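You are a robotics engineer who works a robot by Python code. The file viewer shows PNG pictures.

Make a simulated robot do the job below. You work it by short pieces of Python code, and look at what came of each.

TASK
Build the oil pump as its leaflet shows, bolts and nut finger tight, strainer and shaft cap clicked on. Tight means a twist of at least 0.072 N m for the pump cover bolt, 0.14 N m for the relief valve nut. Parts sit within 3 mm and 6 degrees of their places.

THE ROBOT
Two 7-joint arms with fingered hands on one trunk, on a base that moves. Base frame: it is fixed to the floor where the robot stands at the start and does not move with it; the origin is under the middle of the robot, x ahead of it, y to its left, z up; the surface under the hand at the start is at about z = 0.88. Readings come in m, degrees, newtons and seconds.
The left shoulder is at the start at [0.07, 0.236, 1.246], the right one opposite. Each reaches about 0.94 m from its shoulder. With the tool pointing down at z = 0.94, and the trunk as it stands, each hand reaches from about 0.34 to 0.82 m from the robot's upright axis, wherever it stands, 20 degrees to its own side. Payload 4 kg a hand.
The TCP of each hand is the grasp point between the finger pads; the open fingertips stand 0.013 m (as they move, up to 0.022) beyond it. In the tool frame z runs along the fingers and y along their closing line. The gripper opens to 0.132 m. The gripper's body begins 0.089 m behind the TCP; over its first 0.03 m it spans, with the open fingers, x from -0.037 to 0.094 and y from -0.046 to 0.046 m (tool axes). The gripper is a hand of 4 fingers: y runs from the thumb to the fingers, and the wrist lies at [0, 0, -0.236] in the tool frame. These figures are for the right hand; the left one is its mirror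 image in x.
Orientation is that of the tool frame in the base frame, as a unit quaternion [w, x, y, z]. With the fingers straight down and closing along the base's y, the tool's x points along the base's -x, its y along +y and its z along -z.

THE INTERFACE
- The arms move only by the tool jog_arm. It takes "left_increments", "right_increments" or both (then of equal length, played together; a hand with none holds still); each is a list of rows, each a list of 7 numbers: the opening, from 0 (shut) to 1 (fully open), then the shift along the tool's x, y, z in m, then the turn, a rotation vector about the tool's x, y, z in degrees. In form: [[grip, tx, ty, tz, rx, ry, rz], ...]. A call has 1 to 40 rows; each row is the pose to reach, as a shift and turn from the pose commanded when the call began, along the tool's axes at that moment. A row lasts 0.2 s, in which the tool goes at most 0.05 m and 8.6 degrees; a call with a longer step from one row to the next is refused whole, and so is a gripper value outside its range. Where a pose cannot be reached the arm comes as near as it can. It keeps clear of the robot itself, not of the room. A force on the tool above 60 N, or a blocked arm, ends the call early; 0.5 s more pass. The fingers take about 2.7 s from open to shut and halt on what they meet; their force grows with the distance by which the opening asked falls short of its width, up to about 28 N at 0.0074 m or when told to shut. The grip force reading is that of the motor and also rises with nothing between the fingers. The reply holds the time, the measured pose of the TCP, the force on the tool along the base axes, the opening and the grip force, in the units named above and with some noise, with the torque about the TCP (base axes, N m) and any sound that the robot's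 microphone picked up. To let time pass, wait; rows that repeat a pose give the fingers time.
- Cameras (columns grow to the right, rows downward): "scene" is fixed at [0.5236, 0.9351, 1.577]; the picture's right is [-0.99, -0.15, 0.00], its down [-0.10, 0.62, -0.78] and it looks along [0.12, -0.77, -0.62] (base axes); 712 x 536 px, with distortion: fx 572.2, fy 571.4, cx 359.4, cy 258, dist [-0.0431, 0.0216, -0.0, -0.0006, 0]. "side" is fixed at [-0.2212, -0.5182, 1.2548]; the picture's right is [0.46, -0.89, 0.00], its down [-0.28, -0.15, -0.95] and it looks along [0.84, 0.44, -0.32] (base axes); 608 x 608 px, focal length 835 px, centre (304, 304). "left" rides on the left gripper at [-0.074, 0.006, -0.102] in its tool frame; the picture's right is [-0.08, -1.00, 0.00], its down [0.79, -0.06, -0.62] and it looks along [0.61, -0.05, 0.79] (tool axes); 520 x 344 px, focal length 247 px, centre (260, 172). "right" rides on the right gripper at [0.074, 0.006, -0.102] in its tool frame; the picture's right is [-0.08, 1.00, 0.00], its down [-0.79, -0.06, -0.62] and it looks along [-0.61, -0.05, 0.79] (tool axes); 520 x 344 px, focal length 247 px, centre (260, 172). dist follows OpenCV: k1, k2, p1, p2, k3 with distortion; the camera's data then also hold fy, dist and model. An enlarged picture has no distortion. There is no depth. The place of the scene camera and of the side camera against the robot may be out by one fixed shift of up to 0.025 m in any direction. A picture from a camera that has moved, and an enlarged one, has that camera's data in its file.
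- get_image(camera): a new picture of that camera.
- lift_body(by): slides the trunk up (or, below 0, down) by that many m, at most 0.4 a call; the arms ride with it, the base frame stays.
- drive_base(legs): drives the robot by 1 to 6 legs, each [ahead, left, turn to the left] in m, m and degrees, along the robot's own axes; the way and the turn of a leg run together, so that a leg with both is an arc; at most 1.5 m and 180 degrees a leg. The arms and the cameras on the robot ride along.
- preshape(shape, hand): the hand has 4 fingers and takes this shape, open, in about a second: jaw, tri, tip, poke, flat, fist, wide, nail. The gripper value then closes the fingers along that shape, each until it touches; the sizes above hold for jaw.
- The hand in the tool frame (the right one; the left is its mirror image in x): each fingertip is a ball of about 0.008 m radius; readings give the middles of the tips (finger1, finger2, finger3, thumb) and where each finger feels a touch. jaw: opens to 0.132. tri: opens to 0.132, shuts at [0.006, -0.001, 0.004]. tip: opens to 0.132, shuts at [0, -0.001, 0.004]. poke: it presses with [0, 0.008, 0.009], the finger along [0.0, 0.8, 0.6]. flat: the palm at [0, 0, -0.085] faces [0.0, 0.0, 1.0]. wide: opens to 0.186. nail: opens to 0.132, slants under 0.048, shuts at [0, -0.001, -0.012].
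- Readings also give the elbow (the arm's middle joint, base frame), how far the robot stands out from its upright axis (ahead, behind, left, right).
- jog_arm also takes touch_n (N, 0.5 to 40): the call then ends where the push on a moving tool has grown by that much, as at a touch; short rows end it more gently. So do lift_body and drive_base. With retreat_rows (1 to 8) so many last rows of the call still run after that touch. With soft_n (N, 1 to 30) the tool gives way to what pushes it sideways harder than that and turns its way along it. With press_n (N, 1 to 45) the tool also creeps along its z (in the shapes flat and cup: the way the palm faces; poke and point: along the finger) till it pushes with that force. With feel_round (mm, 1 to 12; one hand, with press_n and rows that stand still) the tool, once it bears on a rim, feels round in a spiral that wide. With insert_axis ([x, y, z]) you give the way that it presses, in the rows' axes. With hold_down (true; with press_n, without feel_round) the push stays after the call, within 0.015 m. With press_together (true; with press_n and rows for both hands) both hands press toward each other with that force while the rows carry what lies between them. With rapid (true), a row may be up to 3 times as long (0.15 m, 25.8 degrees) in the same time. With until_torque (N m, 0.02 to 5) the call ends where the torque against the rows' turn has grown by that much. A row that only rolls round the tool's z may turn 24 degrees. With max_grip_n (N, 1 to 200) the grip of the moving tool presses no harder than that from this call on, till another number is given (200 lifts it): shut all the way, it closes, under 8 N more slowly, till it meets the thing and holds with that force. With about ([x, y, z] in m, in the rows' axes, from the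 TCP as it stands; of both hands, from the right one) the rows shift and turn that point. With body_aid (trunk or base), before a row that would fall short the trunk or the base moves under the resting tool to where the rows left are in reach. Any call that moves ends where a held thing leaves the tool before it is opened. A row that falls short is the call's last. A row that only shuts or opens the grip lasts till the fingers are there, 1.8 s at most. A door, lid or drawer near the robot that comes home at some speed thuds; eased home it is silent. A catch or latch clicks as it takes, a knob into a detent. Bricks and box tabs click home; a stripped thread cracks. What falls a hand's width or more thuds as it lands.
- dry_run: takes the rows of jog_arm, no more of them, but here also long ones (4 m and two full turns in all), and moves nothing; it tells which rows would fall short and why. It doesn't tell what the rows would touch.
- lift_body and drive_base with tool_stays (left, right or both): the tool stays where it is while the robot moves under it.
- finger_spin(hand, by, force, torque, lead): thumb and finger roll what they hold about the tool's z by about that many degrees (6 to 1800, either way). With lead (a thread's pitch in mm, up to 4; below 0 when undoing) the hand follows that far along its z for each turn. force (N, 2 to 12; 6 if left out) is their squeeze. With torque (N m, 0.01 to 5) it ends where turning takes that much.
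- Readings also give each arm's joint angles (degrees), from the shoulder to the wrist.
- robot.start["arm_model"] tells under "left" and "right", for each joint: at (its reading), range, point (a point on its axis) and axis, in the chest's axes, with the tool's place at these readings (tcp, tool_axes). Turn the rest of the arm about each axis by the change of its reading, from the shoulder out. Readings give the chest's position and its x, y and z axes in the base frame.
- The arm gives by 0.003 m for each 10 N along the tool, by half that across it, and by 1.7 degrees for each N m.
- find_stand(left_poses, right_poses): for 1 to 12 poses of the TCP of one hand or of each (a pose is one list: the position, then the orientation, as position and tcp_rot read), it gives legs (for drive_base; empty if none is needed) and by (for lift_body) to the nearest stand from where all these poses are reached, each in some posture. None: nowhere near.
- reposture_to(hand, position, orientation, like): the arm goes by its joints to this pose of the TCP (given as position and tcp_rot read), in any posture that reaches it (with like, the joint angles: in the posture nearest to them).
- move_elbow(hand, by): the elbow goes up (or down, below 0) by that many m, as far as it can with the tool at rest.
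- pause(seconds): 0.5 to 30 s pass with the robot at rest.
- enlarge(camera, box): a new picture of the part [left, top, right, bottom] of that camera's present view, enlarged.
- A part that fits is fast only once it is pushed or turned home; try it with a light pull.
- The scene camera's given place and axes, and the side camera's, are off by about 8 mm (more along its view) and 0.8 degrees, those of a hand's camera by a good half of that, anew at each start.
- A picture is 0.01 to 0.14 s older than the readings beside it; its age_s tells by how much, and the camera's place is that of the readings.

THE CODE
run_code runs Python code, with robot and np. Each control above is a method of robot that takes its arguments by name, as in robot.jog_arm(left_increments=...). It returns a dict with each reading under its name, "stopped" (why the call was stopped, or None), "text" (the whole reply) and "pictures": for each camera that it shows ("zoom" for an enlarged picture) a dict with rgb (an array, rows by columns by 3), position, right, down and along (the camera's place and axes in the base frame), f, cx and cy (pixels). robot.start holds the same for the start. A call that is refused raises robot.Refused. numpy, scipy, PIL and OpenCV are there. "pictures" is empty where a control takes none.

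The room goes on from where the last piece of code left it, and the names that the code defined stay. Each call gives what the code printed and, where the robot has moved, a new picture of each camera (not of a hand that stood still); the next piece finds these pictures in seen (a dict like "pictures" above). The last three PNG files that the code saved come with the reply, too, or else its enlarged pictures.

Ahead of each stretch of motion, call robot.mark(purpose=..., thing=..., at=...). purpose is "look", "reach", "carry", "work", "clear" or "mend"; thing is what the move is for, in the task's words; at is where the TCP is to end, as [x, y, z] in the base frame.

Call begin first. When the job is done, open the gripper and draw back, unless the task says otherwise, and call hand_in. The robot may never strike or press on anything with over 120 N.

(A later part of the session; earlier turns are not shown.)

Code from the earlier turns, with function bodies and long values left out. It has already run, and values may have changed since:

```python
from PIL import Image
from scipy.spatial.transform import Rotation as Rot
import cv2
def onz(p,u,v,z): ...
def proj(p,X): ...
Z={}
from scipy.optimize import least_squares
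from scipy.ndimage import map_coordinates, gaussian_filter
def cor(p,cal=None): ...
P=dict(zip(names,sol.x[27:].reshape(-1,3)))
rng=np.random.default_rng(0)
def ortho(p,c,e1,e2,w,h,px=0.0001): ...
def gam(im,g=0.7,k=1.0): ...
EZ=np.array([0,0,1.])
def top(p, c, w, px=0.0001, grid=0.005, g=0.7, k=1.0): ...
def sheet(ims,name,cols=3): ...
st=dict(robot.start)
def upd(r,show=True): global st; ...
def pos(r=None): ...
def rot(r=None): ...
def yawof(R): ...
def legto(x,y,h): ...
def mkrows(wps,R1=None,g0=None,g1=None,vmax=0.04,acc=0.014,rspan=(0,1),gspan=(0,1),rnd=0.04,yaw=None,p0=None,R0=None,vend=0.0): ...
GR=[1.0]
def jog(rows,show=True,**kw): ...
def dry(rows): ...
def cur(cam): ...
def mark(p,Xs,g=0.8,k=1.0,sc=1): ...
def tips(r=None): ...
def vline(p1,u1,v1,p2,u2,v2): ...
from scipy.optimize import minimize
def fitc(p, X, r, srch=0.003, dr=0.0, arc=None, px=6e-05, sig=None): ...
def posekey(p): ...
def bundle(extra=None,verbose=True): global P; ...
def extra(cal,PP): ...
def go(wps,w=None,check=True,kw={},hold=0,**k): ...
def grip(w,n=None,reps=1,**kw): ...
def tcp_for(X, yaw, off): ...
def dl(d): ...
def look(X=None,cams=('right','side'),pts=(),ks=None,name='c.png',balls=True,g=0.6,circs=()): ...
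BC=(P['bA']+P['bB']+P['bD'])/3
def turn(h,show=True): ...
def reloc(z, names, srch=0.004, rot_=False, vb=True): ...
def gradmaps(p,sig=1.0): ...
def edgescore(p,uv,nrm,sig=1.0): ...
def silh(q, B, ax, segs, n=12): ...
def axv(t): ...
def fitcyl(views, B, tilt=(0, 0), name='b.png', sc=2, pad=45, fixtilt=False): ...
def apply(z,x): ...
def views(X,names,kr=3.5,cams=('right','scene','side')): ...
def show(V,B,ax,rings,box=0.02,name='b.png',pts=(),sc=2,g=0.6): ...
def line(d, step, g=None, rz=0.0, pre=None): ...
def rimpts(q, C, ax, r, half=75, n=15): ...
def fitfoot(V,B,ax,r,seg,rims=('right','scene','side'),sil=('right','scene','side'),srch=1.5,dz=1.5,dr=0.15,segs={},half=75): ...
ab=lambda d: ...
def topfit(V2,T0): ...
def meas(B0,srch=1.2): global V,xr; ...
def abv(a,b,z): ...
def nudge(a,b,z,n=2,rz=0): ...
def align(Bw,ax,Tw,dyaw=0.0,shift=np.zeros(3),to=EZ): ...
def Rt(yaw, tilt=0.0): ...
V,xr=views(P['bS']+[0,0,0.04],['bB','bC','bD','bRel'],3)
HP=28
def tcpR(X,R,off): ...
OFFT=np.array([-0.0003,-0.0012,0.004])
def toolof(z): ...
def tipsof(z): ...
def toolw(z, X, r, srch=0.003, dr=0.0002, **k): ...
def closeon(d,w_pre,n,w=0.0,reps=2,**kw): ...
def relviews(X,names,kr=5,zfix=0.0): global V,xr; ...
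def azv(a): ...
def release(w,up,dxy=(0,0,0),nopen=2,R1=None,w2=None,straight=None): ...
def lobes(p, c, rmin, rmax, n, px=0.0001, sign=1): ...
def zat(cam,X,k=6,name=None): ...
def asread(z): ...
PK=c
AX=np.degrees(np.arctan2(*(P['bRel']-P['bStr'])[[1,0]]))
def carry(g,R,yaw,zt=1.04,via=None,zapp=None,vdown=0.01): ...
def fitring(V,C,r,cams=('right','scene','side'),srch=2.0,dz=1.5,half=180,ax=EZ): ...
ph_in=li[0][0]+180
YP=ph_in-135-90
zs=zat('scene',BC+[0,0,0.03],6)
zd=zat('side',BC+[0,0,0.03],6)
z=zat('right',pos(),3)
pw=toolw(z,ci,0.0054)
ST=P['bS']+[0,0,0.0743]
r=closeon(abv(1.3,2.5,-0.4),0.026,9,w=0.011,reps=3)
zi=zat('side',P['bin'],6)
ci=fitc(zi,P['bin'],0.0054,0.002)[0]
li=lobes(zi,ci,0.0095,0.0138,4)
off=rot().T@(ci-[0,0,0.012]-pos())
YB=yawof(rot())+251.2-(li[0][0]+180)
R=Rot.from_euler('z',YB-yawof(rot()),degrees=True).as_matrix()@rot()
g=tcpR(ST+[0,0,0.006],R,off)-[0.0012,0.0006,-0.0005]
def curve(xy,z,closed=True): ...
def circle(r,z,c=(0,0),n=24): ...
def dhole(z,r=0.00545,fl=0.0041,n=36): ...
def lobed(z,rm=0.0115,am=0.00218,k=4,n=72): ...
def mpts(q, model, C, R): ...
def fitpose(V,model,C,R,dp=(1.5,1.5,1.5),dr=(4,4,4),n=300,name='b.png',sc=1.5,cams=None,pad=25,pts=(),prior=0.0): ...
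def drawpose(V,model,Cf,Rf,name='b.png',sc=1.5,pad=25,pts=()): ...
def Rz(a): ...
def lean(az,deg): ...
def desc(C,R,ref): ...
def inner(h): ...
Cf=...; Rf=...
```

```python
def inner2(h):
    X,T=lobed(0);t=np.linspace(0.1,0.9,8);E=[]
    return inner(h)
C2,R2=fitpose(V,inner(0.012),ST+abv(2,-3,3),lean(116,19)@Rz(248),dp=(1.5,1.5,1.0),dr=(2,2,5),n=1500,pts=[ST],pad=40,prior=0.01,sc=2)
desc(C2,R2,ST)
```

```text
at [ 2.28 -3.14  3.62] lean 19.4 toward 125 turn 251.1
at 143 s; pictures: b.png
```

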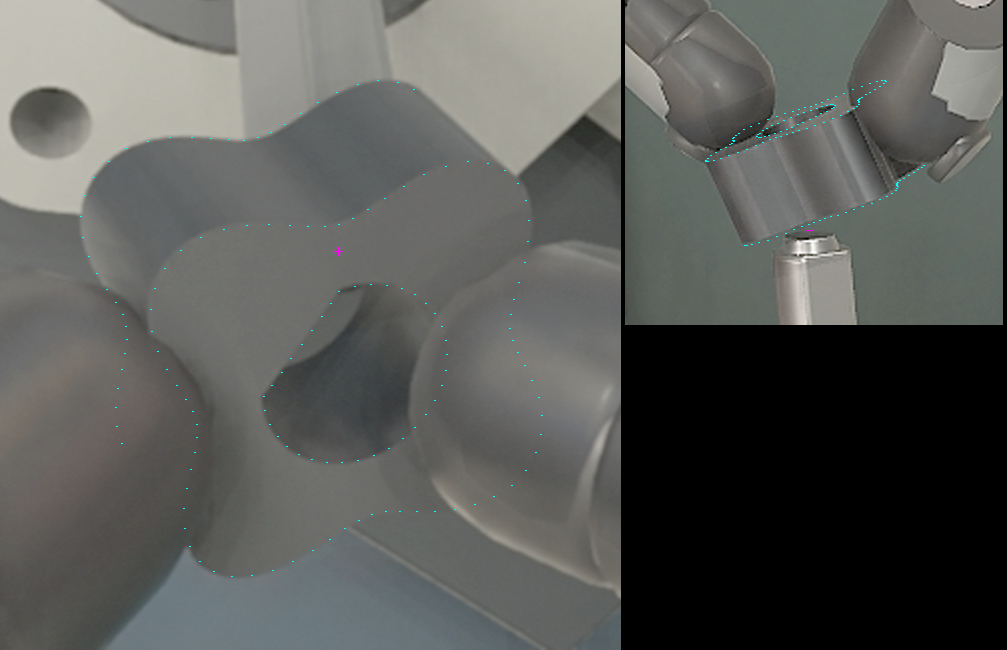

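```python
def posefor(C,Rp,Ct,Rt_,shift=np.zeros(3)):
    Rc=Rt_@Rp.T;pw=pos()+shift[:3]
    return np.array(Ct)+Rc@(pw-C)-shift[:3],Rc@rot()
robot.mark(purpose='mend',thing='inner rotor',at=pos().tolist())
p1,R1=posefor(C2,R2,ST+[0,0,0.003],Rz(251.2),xr)
print(ab(p1-pos()))
rows=mkrows([p1],R1=R1,acc=0.004)
rows=[[GR[0]]+list(map(float,np.array(rows[-1][1:])*(3*u*u-2*u**3))) for u in np.linspace(0,1,10)[1:]]
print(dry(rows)[:60]);jog(rows)
relviews(ST+[0,0,0.006],['bB','bA','bStr'],kr=5);V.pop('scene')
C2,R2=fitpose(V,inner(0.012),ST+abv(0,0,3),Rz(251),dp=(2.5,2.5,1.5),dr=(4,4,4),n=1500,pts=[ST],pad=40,prior=0.01,sc=1.5)
desc(C2,R2,ST)
```

```text
[ 3.21 -0.92 -0.48]
every row is in reach
right fingertips at the last pose, as 
t 145.7 p [0.7851 0.4472 1.0115] yaw 25.1 tilt [-12.72  18.29] F [0.2, -0.1, 0.0] w 0.0109 gf 0.2 | stop: None
    ['right_touch: [-, [-0.0008, 0.0105, 0.014], -, [0.0, -0.0076, 0.0078]]', "right joints allow a turn about the tool's z of: [130.0, -270.0]"]
reloc shift mm [-0.22 -0.44 -0.08] rot [ 0.   -0.   -0.44] res px 1.3
at [-2.3   0.88  2.86] lean 0.8 toward -87 turn 250.6
at 146 s; pictures: scene, right, side, b.png
```

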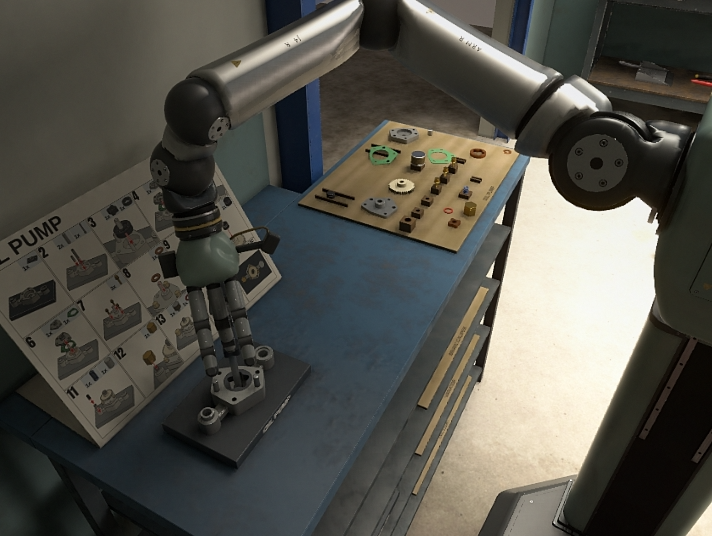

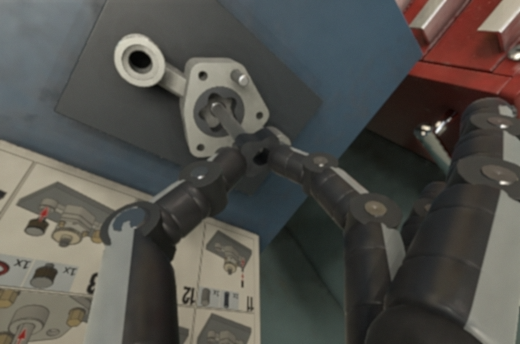

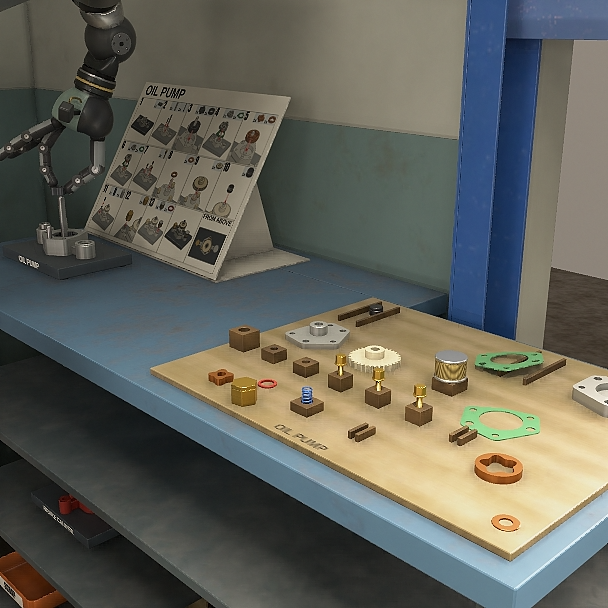

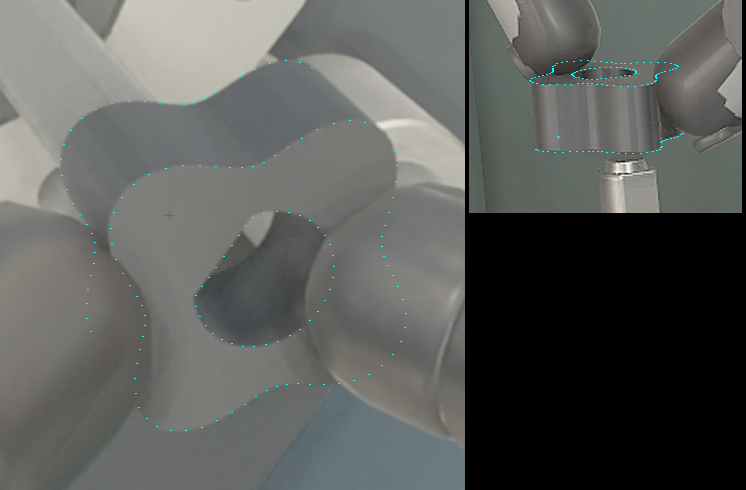

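```python
nudge(2.0,-0.6,-2.0,n=3)
relviews(ST+[0,0,0.006],['bB','bA','bStr'],kr=5);V.pop('scene')
C2,R2=fitpose(V,inner(0.012),ST+abv(0,0,1),R2,dp=(1.5,1.5,1.5),dr=(2,2,2),n=800,pts=[ST],pad=40,prior=0.01,sc=1.5)
desc(C2,R2,ST)
```

```text
nudge 2.0 -0.6 -2.0 read [ 2.56 -1.67 -0.8 ] F [0.0, -0.2, -0.8]
reloc shift mm [ 0.17 -0.02 -0.14] rot [ 0.    0.   -0.27] res px 0.9
at [ 1.58 -0.71  2.11] lean 1.1 toward 162 turn 250.9
at 147 s; pictures: scene, side, b.png
```

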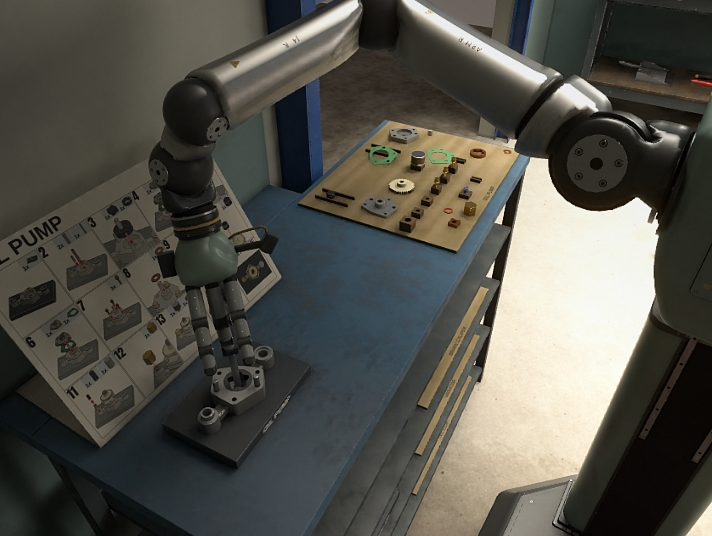

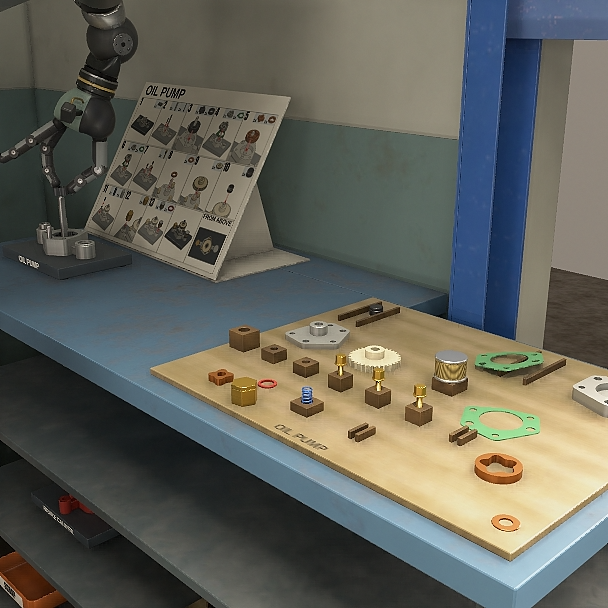

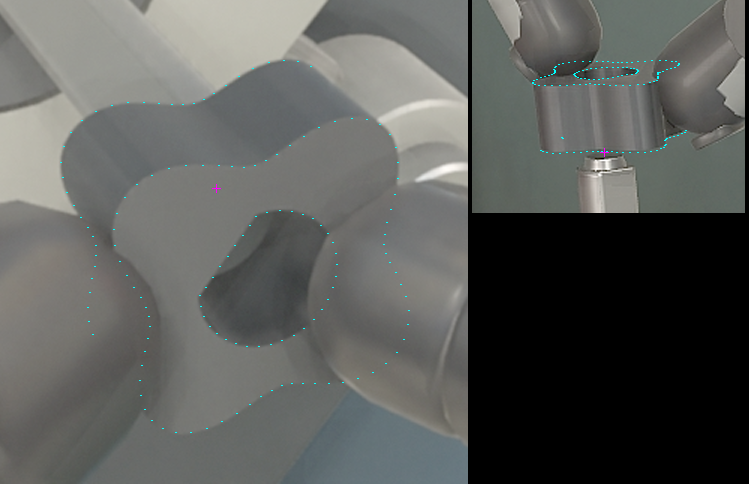

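```python
robot.mark(purpose='carry',thing='inner rotor',at=(pos()-[0,0,0.011]).tolist())
z0=pos()[2]
r=jog(line([0,0,-0.011],0.0008,pre=abv(-1.2,0.4,-0.5)),touch_n=1.5);dz=pos()[2]-z0;print(dz)
relviews(ST+[0,0,0.002],['bB','bA','bStr'],kr=5);V.pop('scene')
C2,R2=fitpose(V,inner(0.012),ST+abv(0,0,2.1+dz*1000),R2,dp=(1.5,1.5,2),dr=(4,4,3),n=1000,pts=[ST],pad=40,prior=0.01,sc=1.5)
desc(C2,R2,ST)
```

```text
t 150.2 p [0.7868 0.4464 0.9975] yaw 25.1 tilt [-12.62  18.32] F [0.5, -0.5, -0.5] w 0.0122 gf 3.4 | stop: None
    ['right_touch: [-, [-0.0001, 0.0095, 0.0144], -, [0.0001, -0.0086, 0.0058]]', "right joints allow a turn about the tool's z of: [140.0, -270.0]"]
-0.013199999999999878
reloc shift mm [-1.54 -0.53  2.19] rot [ 0.01 -0.01 -0.05] res px 2.9
at [-0.65  0.21 -9.74] lean 1.4 toward 156 turn 251.1
at 150 s; pictures: scene, right, side, b.png
```

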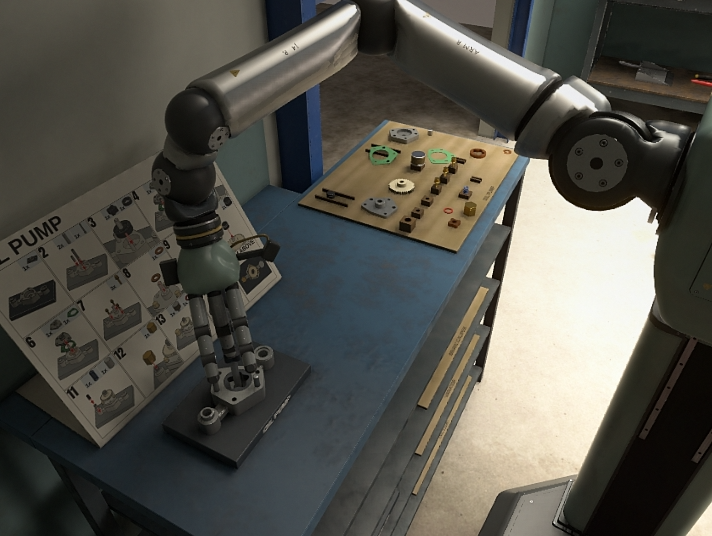

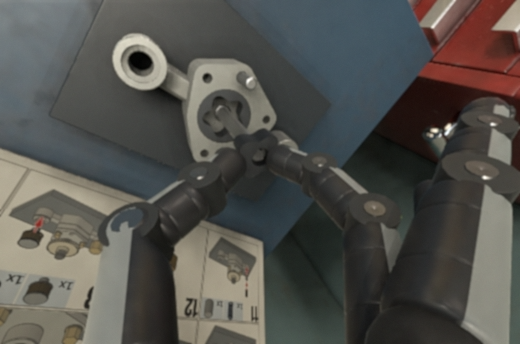

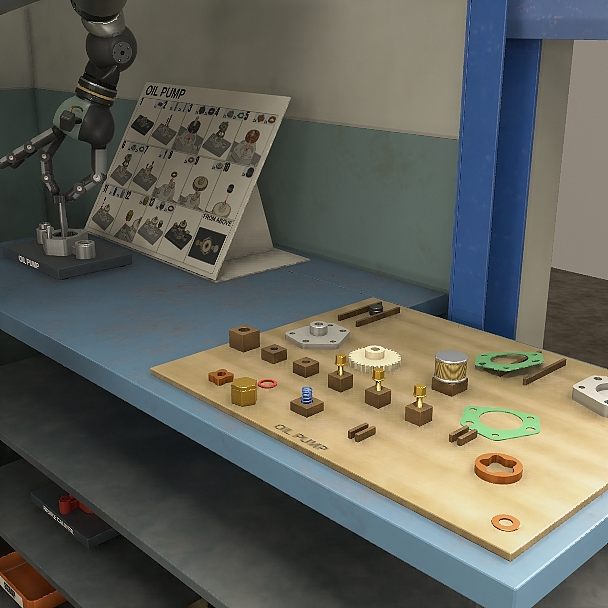

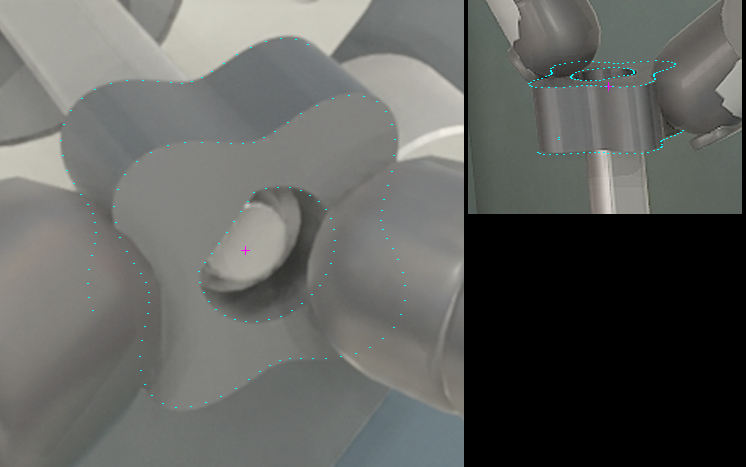

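```python
robot.mark(purpose='clear',thing='inner rotor',at=pos().tolist())
r=grip(0.026,reps=2)
relviews(PK+[0,0,0.005],['bB','bA','bStr'],kr=5)
show(V,PK,EZ,((0,.0201),),0.028,sc=1.5)
```

```text
t 151.7 p [0.7869 0.4464 0.9977] yaw 25.1 tilt [-12.62  18.32] F [-0.5, 0.1, -0.2] w 0.0265 gf 0.1 | stop: None
    ['left_mean force: [-0.07, -0.1, 0.15]', 'right_mean force: [0.08, -0.09, -0.08]', "right joints allow a turn about the tool's z of: [140.0, -270.0]"]
reloc shift mm [-1.42 -0.62  2.52] rot [ 0.01 -0.01  0.01] res px 2.3
at 152 s; pictures: scene, right, side, b.png
```

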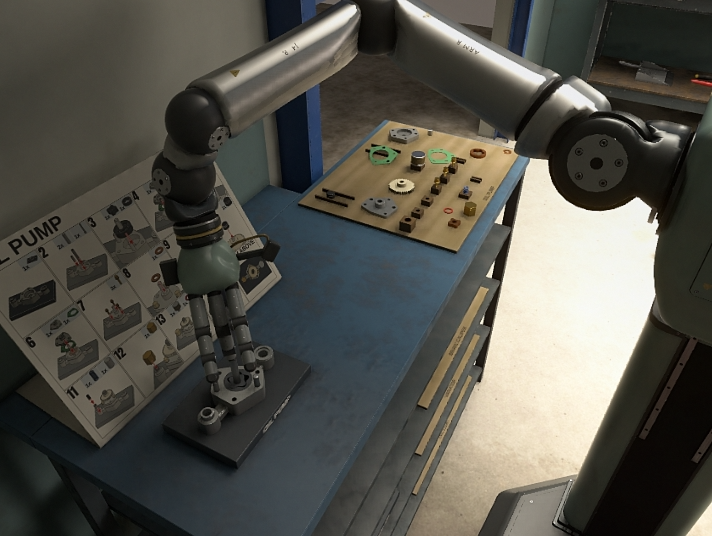

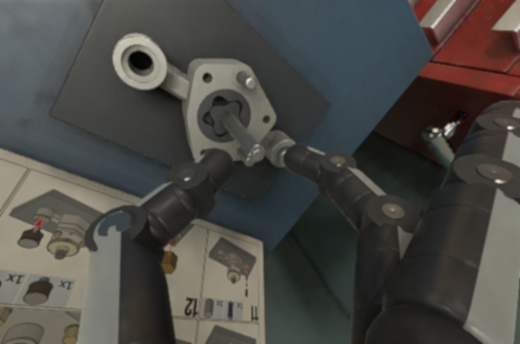

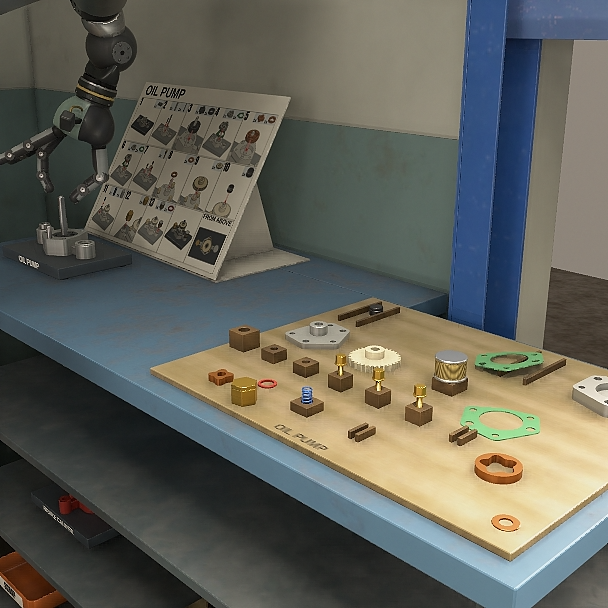

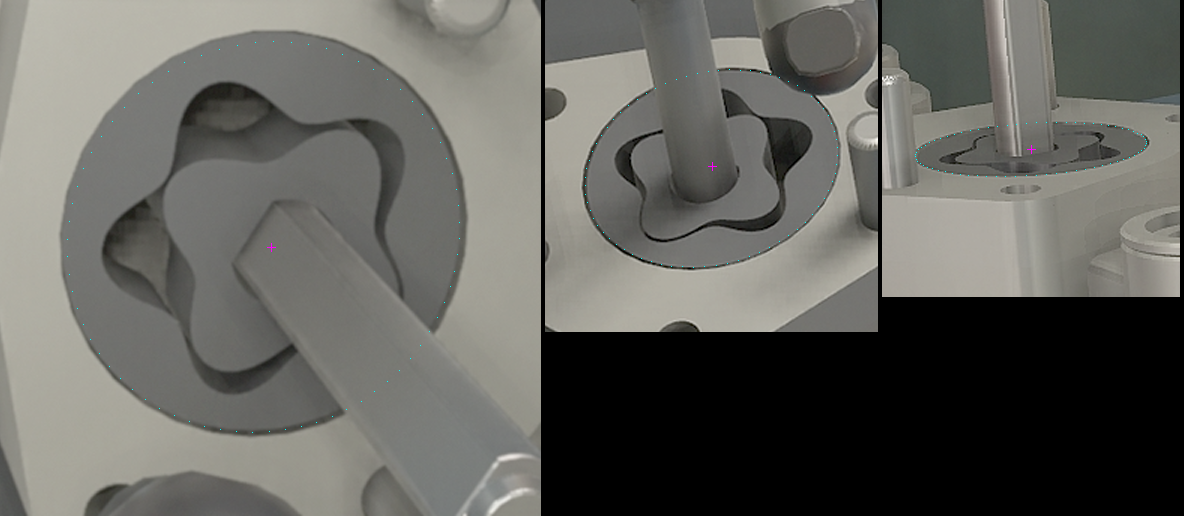

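```python
UX=azv(AX+180);UY=np.cross(EZ,UX);BO=np.r_[P['bS'][:2],P['bA'][2]];RB=Rz(AX+180)
HOL={k:(RB.T@(P['b'+k]-BO)) for k in 'ABCDE'}
for k in HOL: HOL[k][2]=0;print(k,HOL[k]*1000)
def rigid(keys,Xs):
    A=np.array([HOL[k] for k in keys]);B=np.array(Xs);r,e=Rot.align_vectors(B-B.mean(0),A-A.mean(0));R=r.as_matrix()
    return B.mean(0)-R@A.mean(0),R,e
PARTS={}
for n,ks,order in(('g',['g1','g2','g3','g4','g5'],None),('h',['h1','h2','h3','h4','h5'],None),('m',['m1','m2','m3','m4','m5'],None),('c',['c1','c2','c3','c4','c5'],None)):
    best=[]
    for o in('ABCDE','EDCBA'):
        for s in range(5):
            keys=o[s:]+o[:s];C,R,e=rigid(keys,[P[k] for k in ks]);best.append((e,keys,C,R))
    best.sort(key=lambda t:t[0]);e,keys,C,R=best[0];PARTS[n]=(C,R)
    print(n,keys,'err %.2f next %.2f'%(e*1000,best[1][0]*1000),C,end=' ');desc(C,R,C)
# outline of the gasket in its own frame
Cg,Rg=PARTS['g'];im=ortho(Z['r_a'],Cg,Rg[:,0],Rg[:,1],0.1,0.1,0.0001).astype(int)
mk=((im[...,1]-im[...,0])>12).astype(np.uint8);cs,_=cv2.findContours(mk,cv2.RETR_LIST,cv2.CHAIN_APPROX_NONE);cs=sorted(cs,key=lambda c:-len(c))
o=cs[0][:,0,:].astype(float);o=np.c_[o[:,0]-500,500-o[:,1]]*1e-4
if cv2.contourArea((o*1e4).astype(np.float32),True)<0: o=o[::-1]
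o=np.c_[gaussian_filter(o[:,0],5,mode='wrap'),gaussian_filter(o[:,1],5,mode='wrap')];OUT=o[::len(o)//110]
(cx,cy),rr=cv2.minEnclosingCircle(cs[1]);print('big hole',(cx-500)/10,(500-cy)/10,rr/10)
Ch,Rh=PARTS['h'];Cm,Rm=PARTS['m'];Cc,Rc=PARTS['c']
ims=[]
for z,C,R in((Z['r_a'],Cg,Rg),(Z['r_b'],Ch,Rh),(Z['r_b'],Cm,Rm),(Z['sc_a'],Cc,Rc)):
    im=gam(ortho(z,C,R[:,0],R[:,1],0.1,0.1,0.00028)).copy()
    for x,y in list(OUT)+[h[:2] for h in HOL.values()]+[(0,0)]: cv2.circle(im,(int(round((x+.05)/.00028)),int(round((.05-y)/.00028))),1,(255,0,255),-1)
    ims.append(im)
sheet(ims,'b.png',4)
for x in(0,0.004,0.008,0.012,0.016): 
    up=o[o[:,1]>0];lo=o[o[:,1]<0];print(x,up[np.abs(up[:,0]-x).argmin()]*1000,lo[np.abs(lo[:,0]-x).argmin()]*1000)
```

```text
A [ 0.0242 32.0093  0.    ]
B [ 27.9096 -16.0029   0.    ]
C [  8.1989 -30.0605   0.    ]
D [-27.6079 -16.1266   0.    ]
E [-25.9831  15.9306   0.    ]
g BCDEA err 0.12 next 7.80 [ 0.5274 -0.3366  0.8899] at [0. 0. 0.] lean 0.0 toward -136 turn 338.2
h BCDEA err 0.32 next 7.66 [ 0.6699 -0.3077  0.8965] at [0. 0. 0.] lean 9.3 toward 71 turn 340.6
m AEDCB err 0.10 next 7.75 [ 0.6251 -0.4274  0.9019] at [0. 0. 0.] lean 0.0 toward 155 turn 252.6
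c CDEAB err 0.10 next 7.75 [ 0.6456 -0.0824  0.8957] at [0. 0. 0.] lean 0.0 toward 159 turn 28.5
big hole 2.056695556640625 0.2886627197265625 21.01094207763672
0 [ 0.     40.8431] [  0.    -35.763]
0.004 [ 4.     39.7782] [  4.     -37.3484]
0.008 [ 7.9704 36.    ] [  8.     -38.1926]
0.012 [11.969  31.0002] [ 12.     -37.2028]
0.016 [15.9848 26.1   ] [ 16.0011 -34.5554]
at 152 s; pictures: b.png
```

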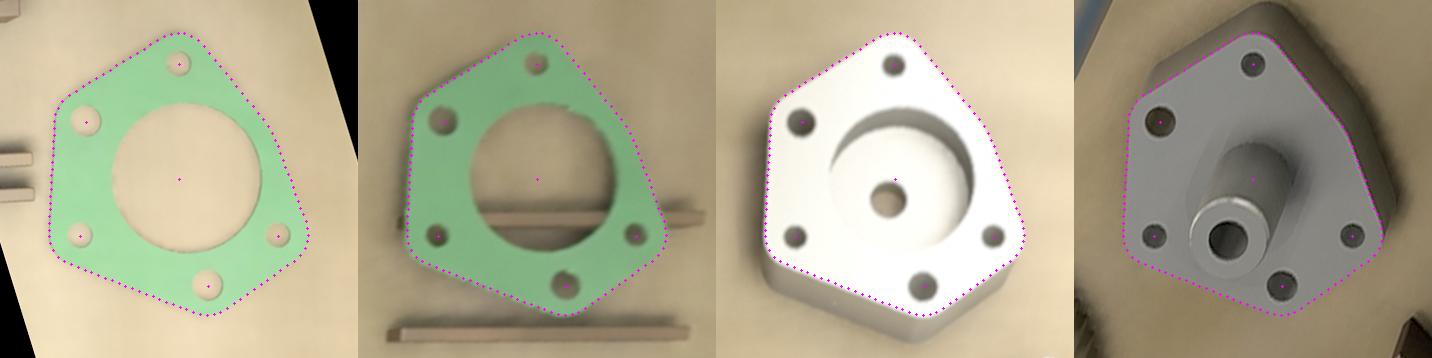

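```python
PE=np.array([-0.0172,0.0314,0]);PBC=np.array([0.0232,-0.0297,0])
def snap(pt): return np.r_[o[np.linalg.norm(o-pt[:2],axis=1).argmin()],0]
PE,PBC=snap(PE),snap(PBC);PM=(PE+PBC)/2;PD=(PBC-PE)/np.linalg.norm(PBC-PE);print(PE,PBC,np.linalg.norm(PE-PBC))
def toolR(Rp,yd):
    y=Rp@yd;z=-Rp[:,2];return np.c_[np.cross(y,z),y,z]
R=toolR(Rh,PD);YH=yawof(R)%360;print(YH,Ch+Rh@PE,Ch+Rh@PBC)
robot.mark(purpose='clear',thing='inner rotor',at=(pos()+[-0.05,-0.05,0.04]).tolist())
p=pos();go([p+[0,0,0.03],p+[-0.06,-0.06,0.04]],yaw=100,rspan=(0.15,1),rnd=0.015)
g=Ch+Rh@PM+Rh[:,2]*0.022
robot.mark(purpose='reach',thing='gasket',at=(Ch+Rh@PM).tolist())
turn(HP,False)
zs=zat('scene',BC+[0,0,0.02],6)
print('outer',lobes(zs,PK,0.012,0.0164,5),'inner',lobes(zs,BO,0.0095,0.0138,4))
upd(robot.preshape(shape='nail',hand='right'),False);GR[0]=st['right_grip_width']/0.132
go([g+[-0.01,0.01,0.05],g],w=0.076,yaw=YH,R1=R,rspan=(0,0.85),gspan=(0,0.6),rnd=0.03,hold=2);print(ab(pos()-g),st['right_fingertips'])
L_=look(X=pos()-[0,0,0.01],ks={'right':1.6,'side':5},pts=[Ch+Rh@PE,Ch+Rh@PBC])
```

```text
[-0.0174  0.0317  0.    ] [ 0.023  -0.0295  0.    ] 0.07339483978943853
194.40515871453013 [ 0.6639 -0.2724  0.8913] [ 0.682  -0.3429  0.9013]
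t 155.0 p [0.726  0.3868 1.0369] yaw 100.1 tilt [ 0.41 -0.04] F [-0.5, -1.0, 0.1] w 0.0265 gf 0.0 | stop: None
    ["right joints allow a turn about the tool's z of: [190.0, -160.0]"]
outer (array([-0.5159, -0.2939,  0.0124, 14.2249,  2.1881, -0.0205]), np.float64(0.568748385358409)) inner (array([71.3052, -0.326 , -0.1213, 11.5714,  2.1731,  0.    ]), np.float64(0.5409843741985212))
t 163.3 p [ 0.6738 -0.3045  0.9166] yaw -165.7 tilt [-3.1  -8.55] F [-0.4, 0.1, 0.6] w 0.0775 gf 0.0 | stop: None
    ['left_mean force: [-0.17, -0.01, 0.17]', 'right_mean force: [-0.04, 0.35, 0.16]', "right joints allow a turn about the tool's z of: [360.0, -60.0]"]
[-0.21 -0.29 -1.41] [[0.0228, 0.1021, -0.0122], [0.0, 0.0453, 0.0046], [-0.0235, 0.0996, -0.0102], [-0.0006, -0.0488, 0.004]]
at 163 s; pictures: scene, right, left, side, c.png
```

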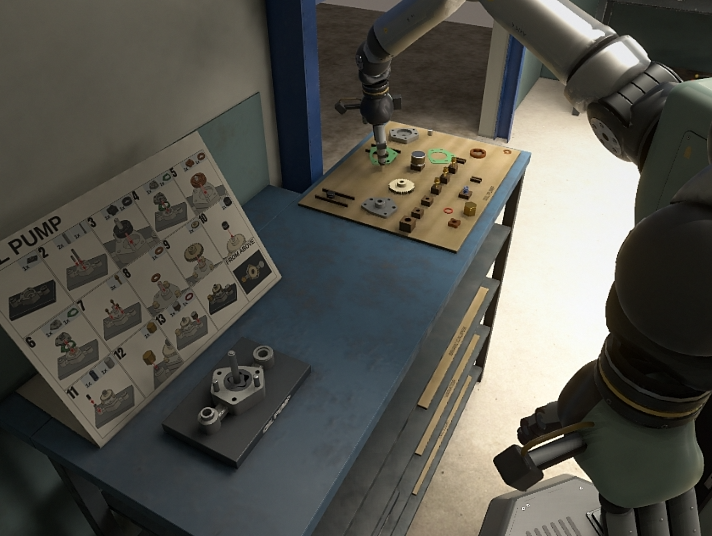

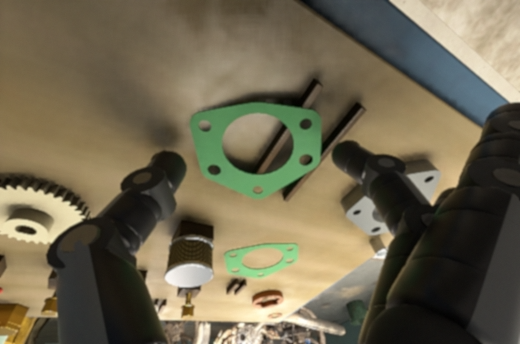

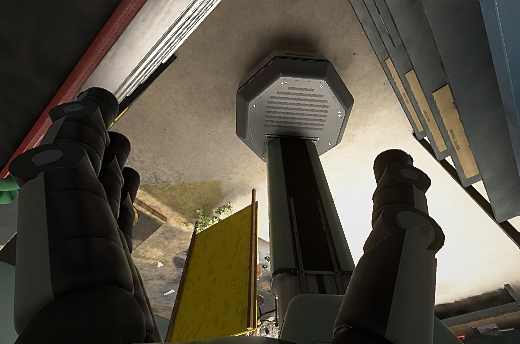

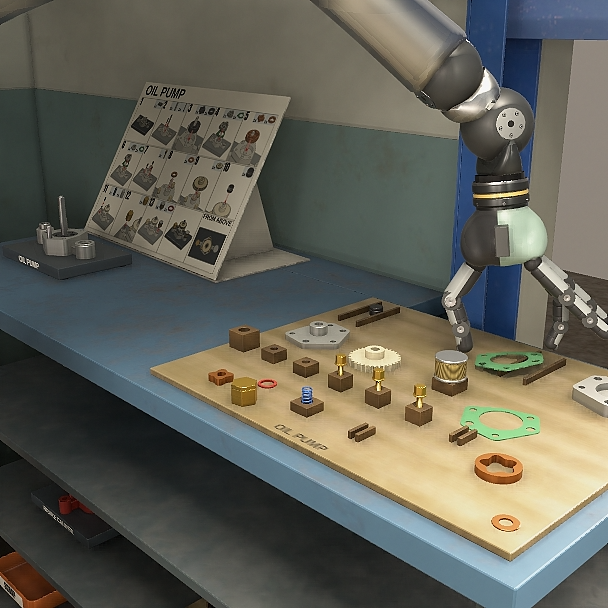

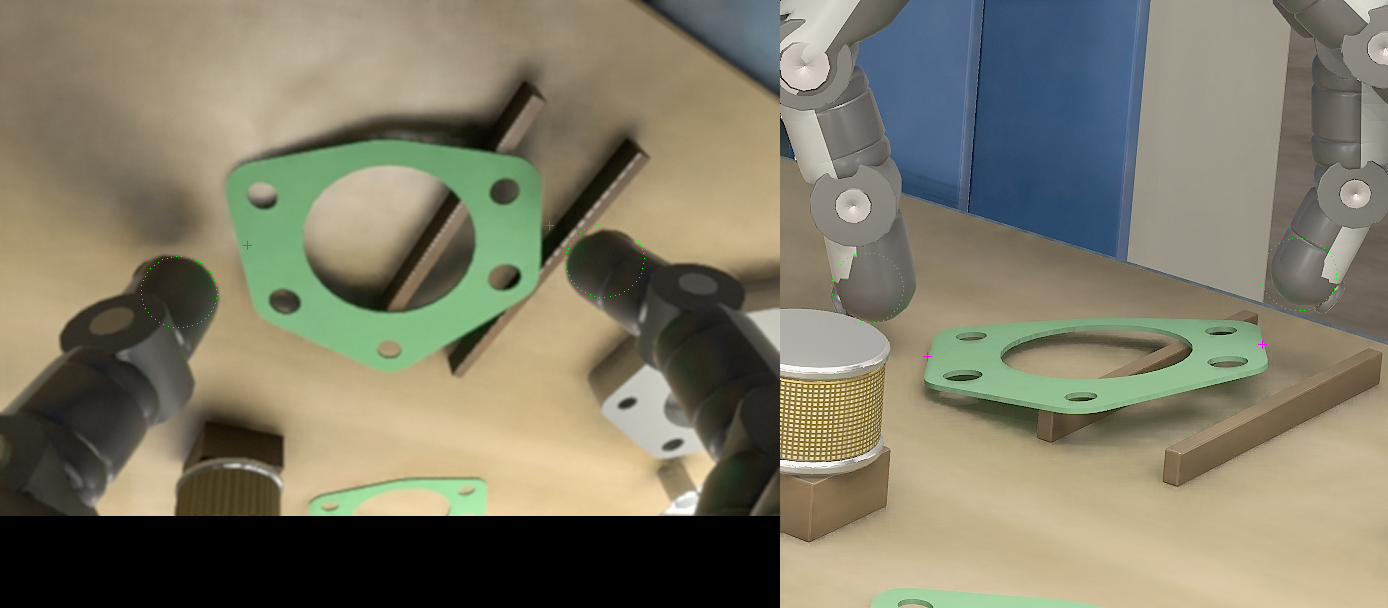

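```python
ZB=0.8885
pd=Rh@PD;pd[2]=0;pd/=np.linalg.norm(pd);YH=np.degrees(np.arctan2(pd[1],pd[0]))%360-90
R=Rt(YH,0.3);e0=Ch+Rh@PE
W0=0.112
# thumb's inner face lies W0/2+0.001 behind the TCP
g=np.r_[(e0+pd*(W0/2+0.001-0.003))[:2],ZB+0.0128+0.002]
robot.mark(purpose='reach',thing='gasket',at=g.tolist())
upd(robot.preshape(shape='tip',hand='right'),False);GR[0]=1.0
go([g+[0,0,0.012],g],w=W0,yaw=YH,R1=R,rspan=(0,0.6),gspan=(0,0.5),acc=0.003,vmax=0.006,rnd=0.006,kw=dict(touch_n=3));print(ab(pos()-g),st['right_fingertips'])
L_=look(X=Ch+Rh@PM+pd*0.012,ks={'right':1.3,'side':4.5},pts=[Ch+Rh@PE,Ch+Rh@PBC])
```

```text
t 166.3 p [ 0.678  -0.3255  0.9034] yaw -165.6 tilt [ 0.04 -0.34] F [0.2, -0.1, 0.4] w 0.112 gf 0.0 | stop: None
    ["right joints allow a turn about the tool's z of: [360.0, -60.0]"]
[ 0.91 -0.5   0.1 ] [[0.0237, 0.1008, -0.0108], [-0.0009, 0.0645, 0.0056], [-0.0239, 0.101, -0.0119], [0.0001, -0.0652, 0.0042]]
at 166 s; pictures: scene, right, side, c.png
```

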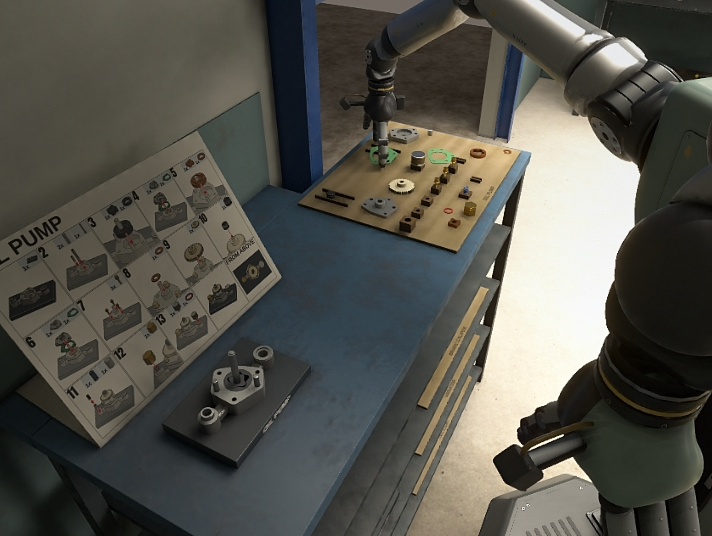

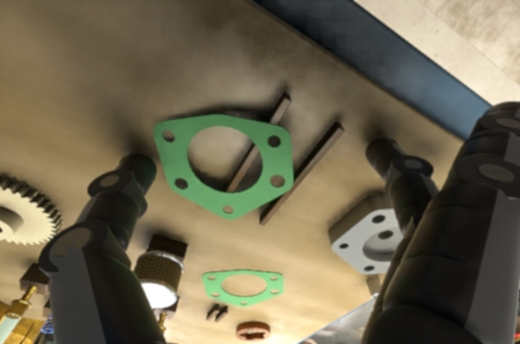

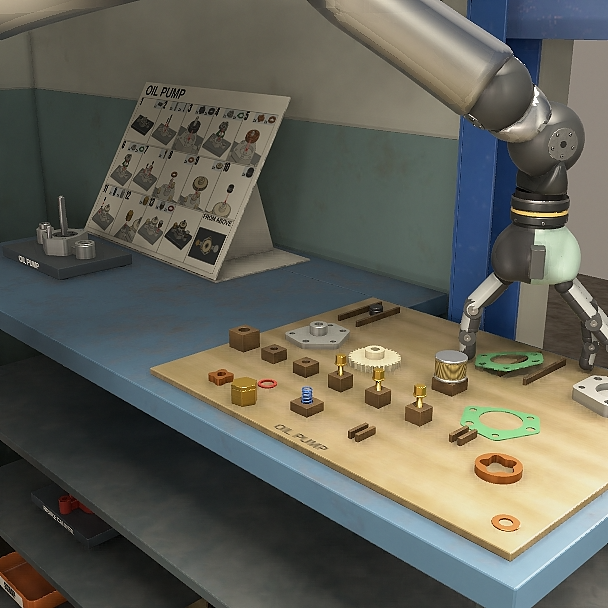

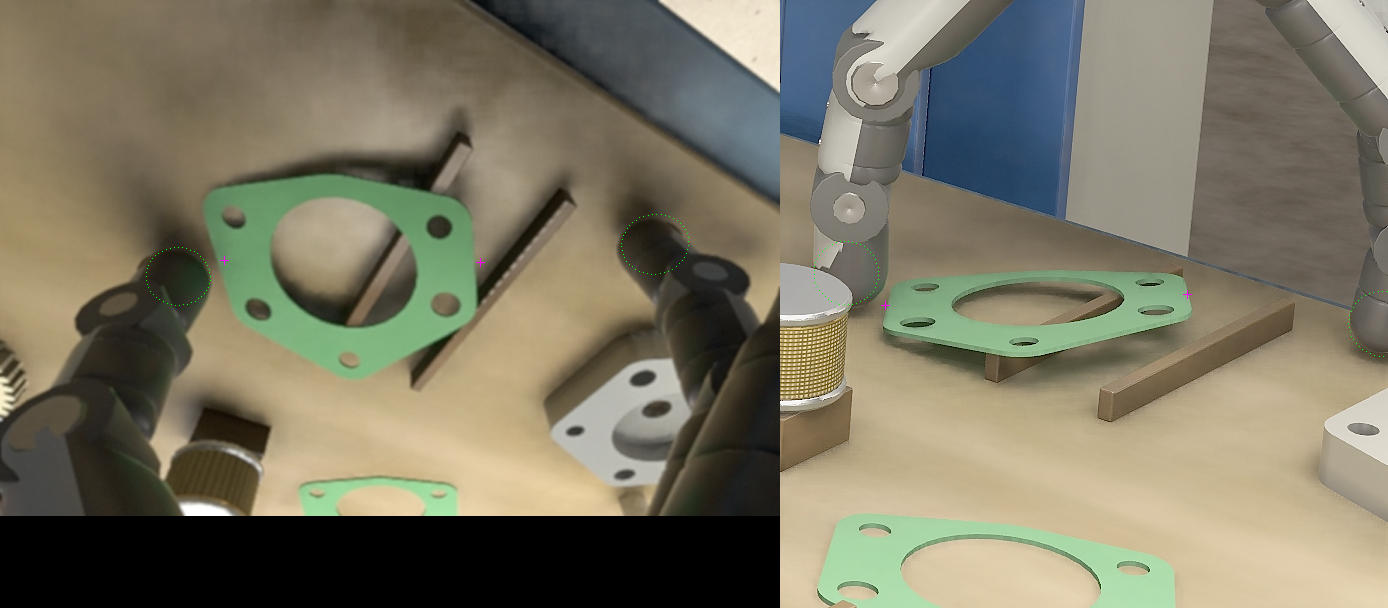

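```python
tx=rot()[:,0].copy();tx[2]=0
robot.mark(purpose='work',thing='gasket',at=(pos()+pd*0.014).tolist())
rows=[]
for i in range(1,9):
    u=i/8;rows.append([(0.112-0.030*u)/0.132]+dl(pd*0.014*u-tx*0.003*min(1,3*u)-EZ*0.0005)+[0,0,0])
r=jog(rows+[rows[-1]],touch_n=4)
GM=[(*curve(OUT,0),'all'),(*circle(0.021,0,(0.0022,0),40),'all')]+[(*circle(0.0043 if k in'CE' else 0.0035,0,HOL[k],12),'all') for k in HOL]
C0=Ch+pd*0.025;C0[2]=0.898
V={'right':zat('right',C0,1.6),'side':zat('side',C0,5)}
Cq,Rq=fitpose(V,GM,C0,Rz(340.6),dp=(5,5,1),dr=(2,2,10),n=2500,sc=1.3)
desc(Cq,Rq,Ch);print(rot().T@(Cq+Rq@PE-pos()),rot().T@(Cq+Rq@PBC-pos()))
```

```text
t 168.6 p [ 0.6791 -0.3402  0.9022] yaw -165.6 tilt [ 0.04 -0.34] F [0.6, -0.9, 1.4] w 0.083 gf 8.1 | stop: None
    ['right_touch: [-, -, -, [-0.0012, -0.0497, 0.0117]]', "right joints allow a turn about the tool's z of: [360.0, -60.0]"]
at [ 14.12 -20.76   0.61] lean 1.9 toward -35 turn 339.8
[ 0.0034 -0.0446  0.004 ] [0.0019 0.0287 0.0062]
at 169 s; pictures: scene, right, side, b.png
```

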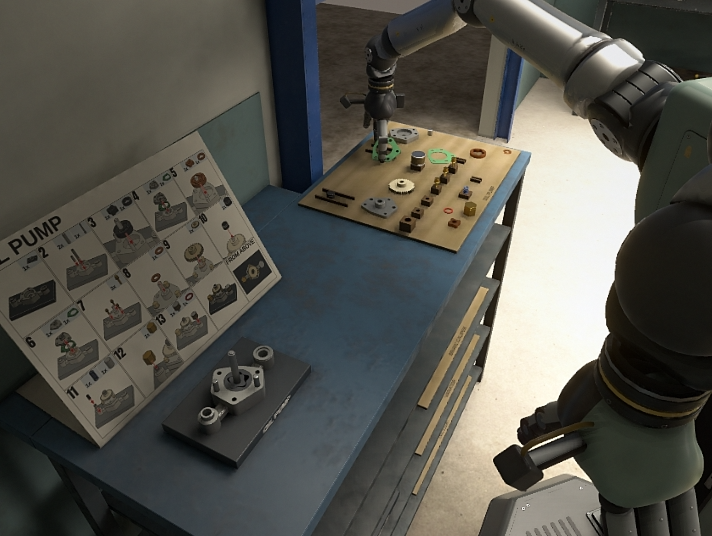

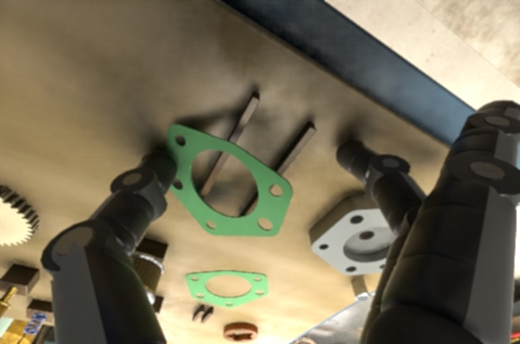

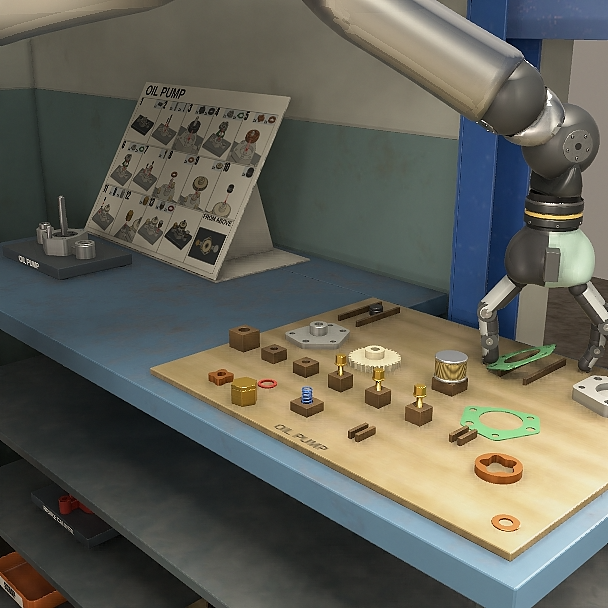

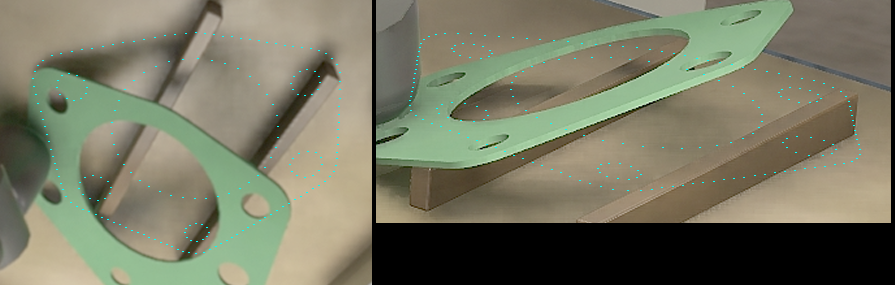

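```python
def pnp(obs,C,R):
    def f(x):
        Rx=Rot.from_rotvec(x[3:]).as_matrix()@R
        return np.concatenate([proj(cor(p),C+x[:3]+Rx@X)-[u,v] for p,X,u,v in obs])
    s=least_squares(f,np.zeros(6),x_scale=[.001]*3+[.01]*3);return C+s.x[:3],Rot.from_rotvec(s.x[3:]).as_matrix()@R
pr=asread(cur('right'))
obs=[(pr,HOL[k],u,v) for k,(u,v) in dict(A=(180,141),E=(178,185),D=(211,226),C=(266,224),B=(277,190)).items()]
Cq,Rq=pnp(obs,C0,lean(71,18)@Rz(320));desc(Cq,Rq,Ch)
V={'right':zat('right',Cq,1.8),'side':zat('side',Cq,5)}
Cq,Rq=fitpose(V,GM,Cq,Rq,dp=(3,3,3),dr=(4,4,3),n=2500,sc=1.3)
desc(Cq,Rq,Ch)
# rails, from the first side close-up
zq=cor(Z['sd_b']);RL=[[onz(zq,u,v,ZB+0.008) for u,v in e] for e in(((258,354),(508,236)),((411,401),(608,305)))]
for e in RL: print('rail',[ab(x) for x in e])
cen=Cq+Rq@np.array([-0.003,-0.0005,0]);print('centroid',ab(cen),'PE',ab(Cq+Rq@PE),'PBC',ab(Cq+Rq@PBC),'thumb',ab(tips()[3]))
```

```text
at [ -2.93 -15.06   9.24] lean 24.0 toward 84 turn 323.6
at [ -3.17 -15.33   8.5 ] lean 22.8 toward 90 turn 322.2
rail [array([697.83, -90.15, 896.5 ]), array([781.5 , -90.95, 896.5 ])]
rail [array([ 699.54, -120.74,  896.5 ]), array([ 764.55, -122.  ,  896.5 ])]
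centroid [726.48 -94.28 904.42] PE [724.37 -61.69 891.12] PBC [ 740.49 -127.39  919.51] thumb [722.77 -62.36 898.58]
at 169 s; pictures: b.png
```

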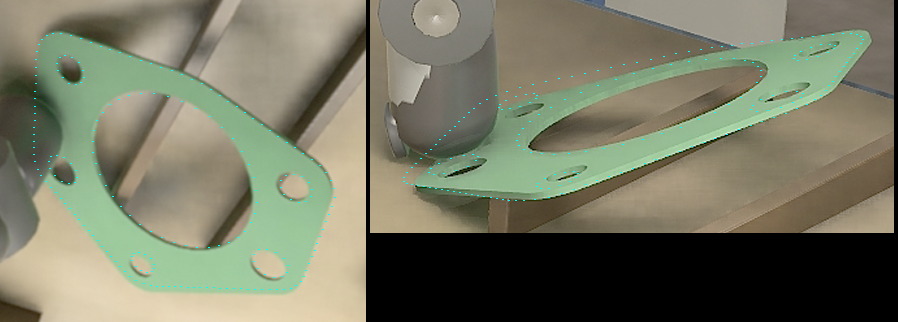

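```python
robot.mark(purpose='mend',thing='gasket',at=(pos()+[0,0.008,0.012]).tolist())
rows=[]
for i in range(1,8):
    u=i/7;rows.append([(0.083+0.006*u)/0.132]+dl(EZ*0.012*min(1,u*1.2)+abv(-1,6,0)*u*u)+[0,0,0])
r=jog(rows+[rows[-1]])
C0=np.r_[(Cq+abv(0,-1.5,0))[:2],0.898]
V={'right':zat('right',C0,1.6),'side':zat('side',C0,5)}
Cq,Rq=fitpose(V,GM,C0,Rz(322),dp=(5,5,1),dr=(1,1,8),n=3000,sc=1.3)
desc(Cq,Rq,Ch);print('PE',ab(Cq+Rq@PE),'PBC',ab(Cq+Rq@PBC))
```

```text
t 170.7 p [ 0.6786 -0.3336  0.9135] yaw -165.6 tilt [ 0.17 -0.44] F [-1.0, -0.5, 0.1] w 0.0889 gf 0.0 | stop: None
    ["right joints allow a turn about the tool's z of: [360.0, -70.0]"]
at [ -3.75 -25.17   2.31] lean 0.1 toward -43 turn 314.7
PE [727.63 -68.4  898.82] PBC [ 736.08 -141.28  898.74]
at 171 s; pictures: scene, right, side, b.png
```

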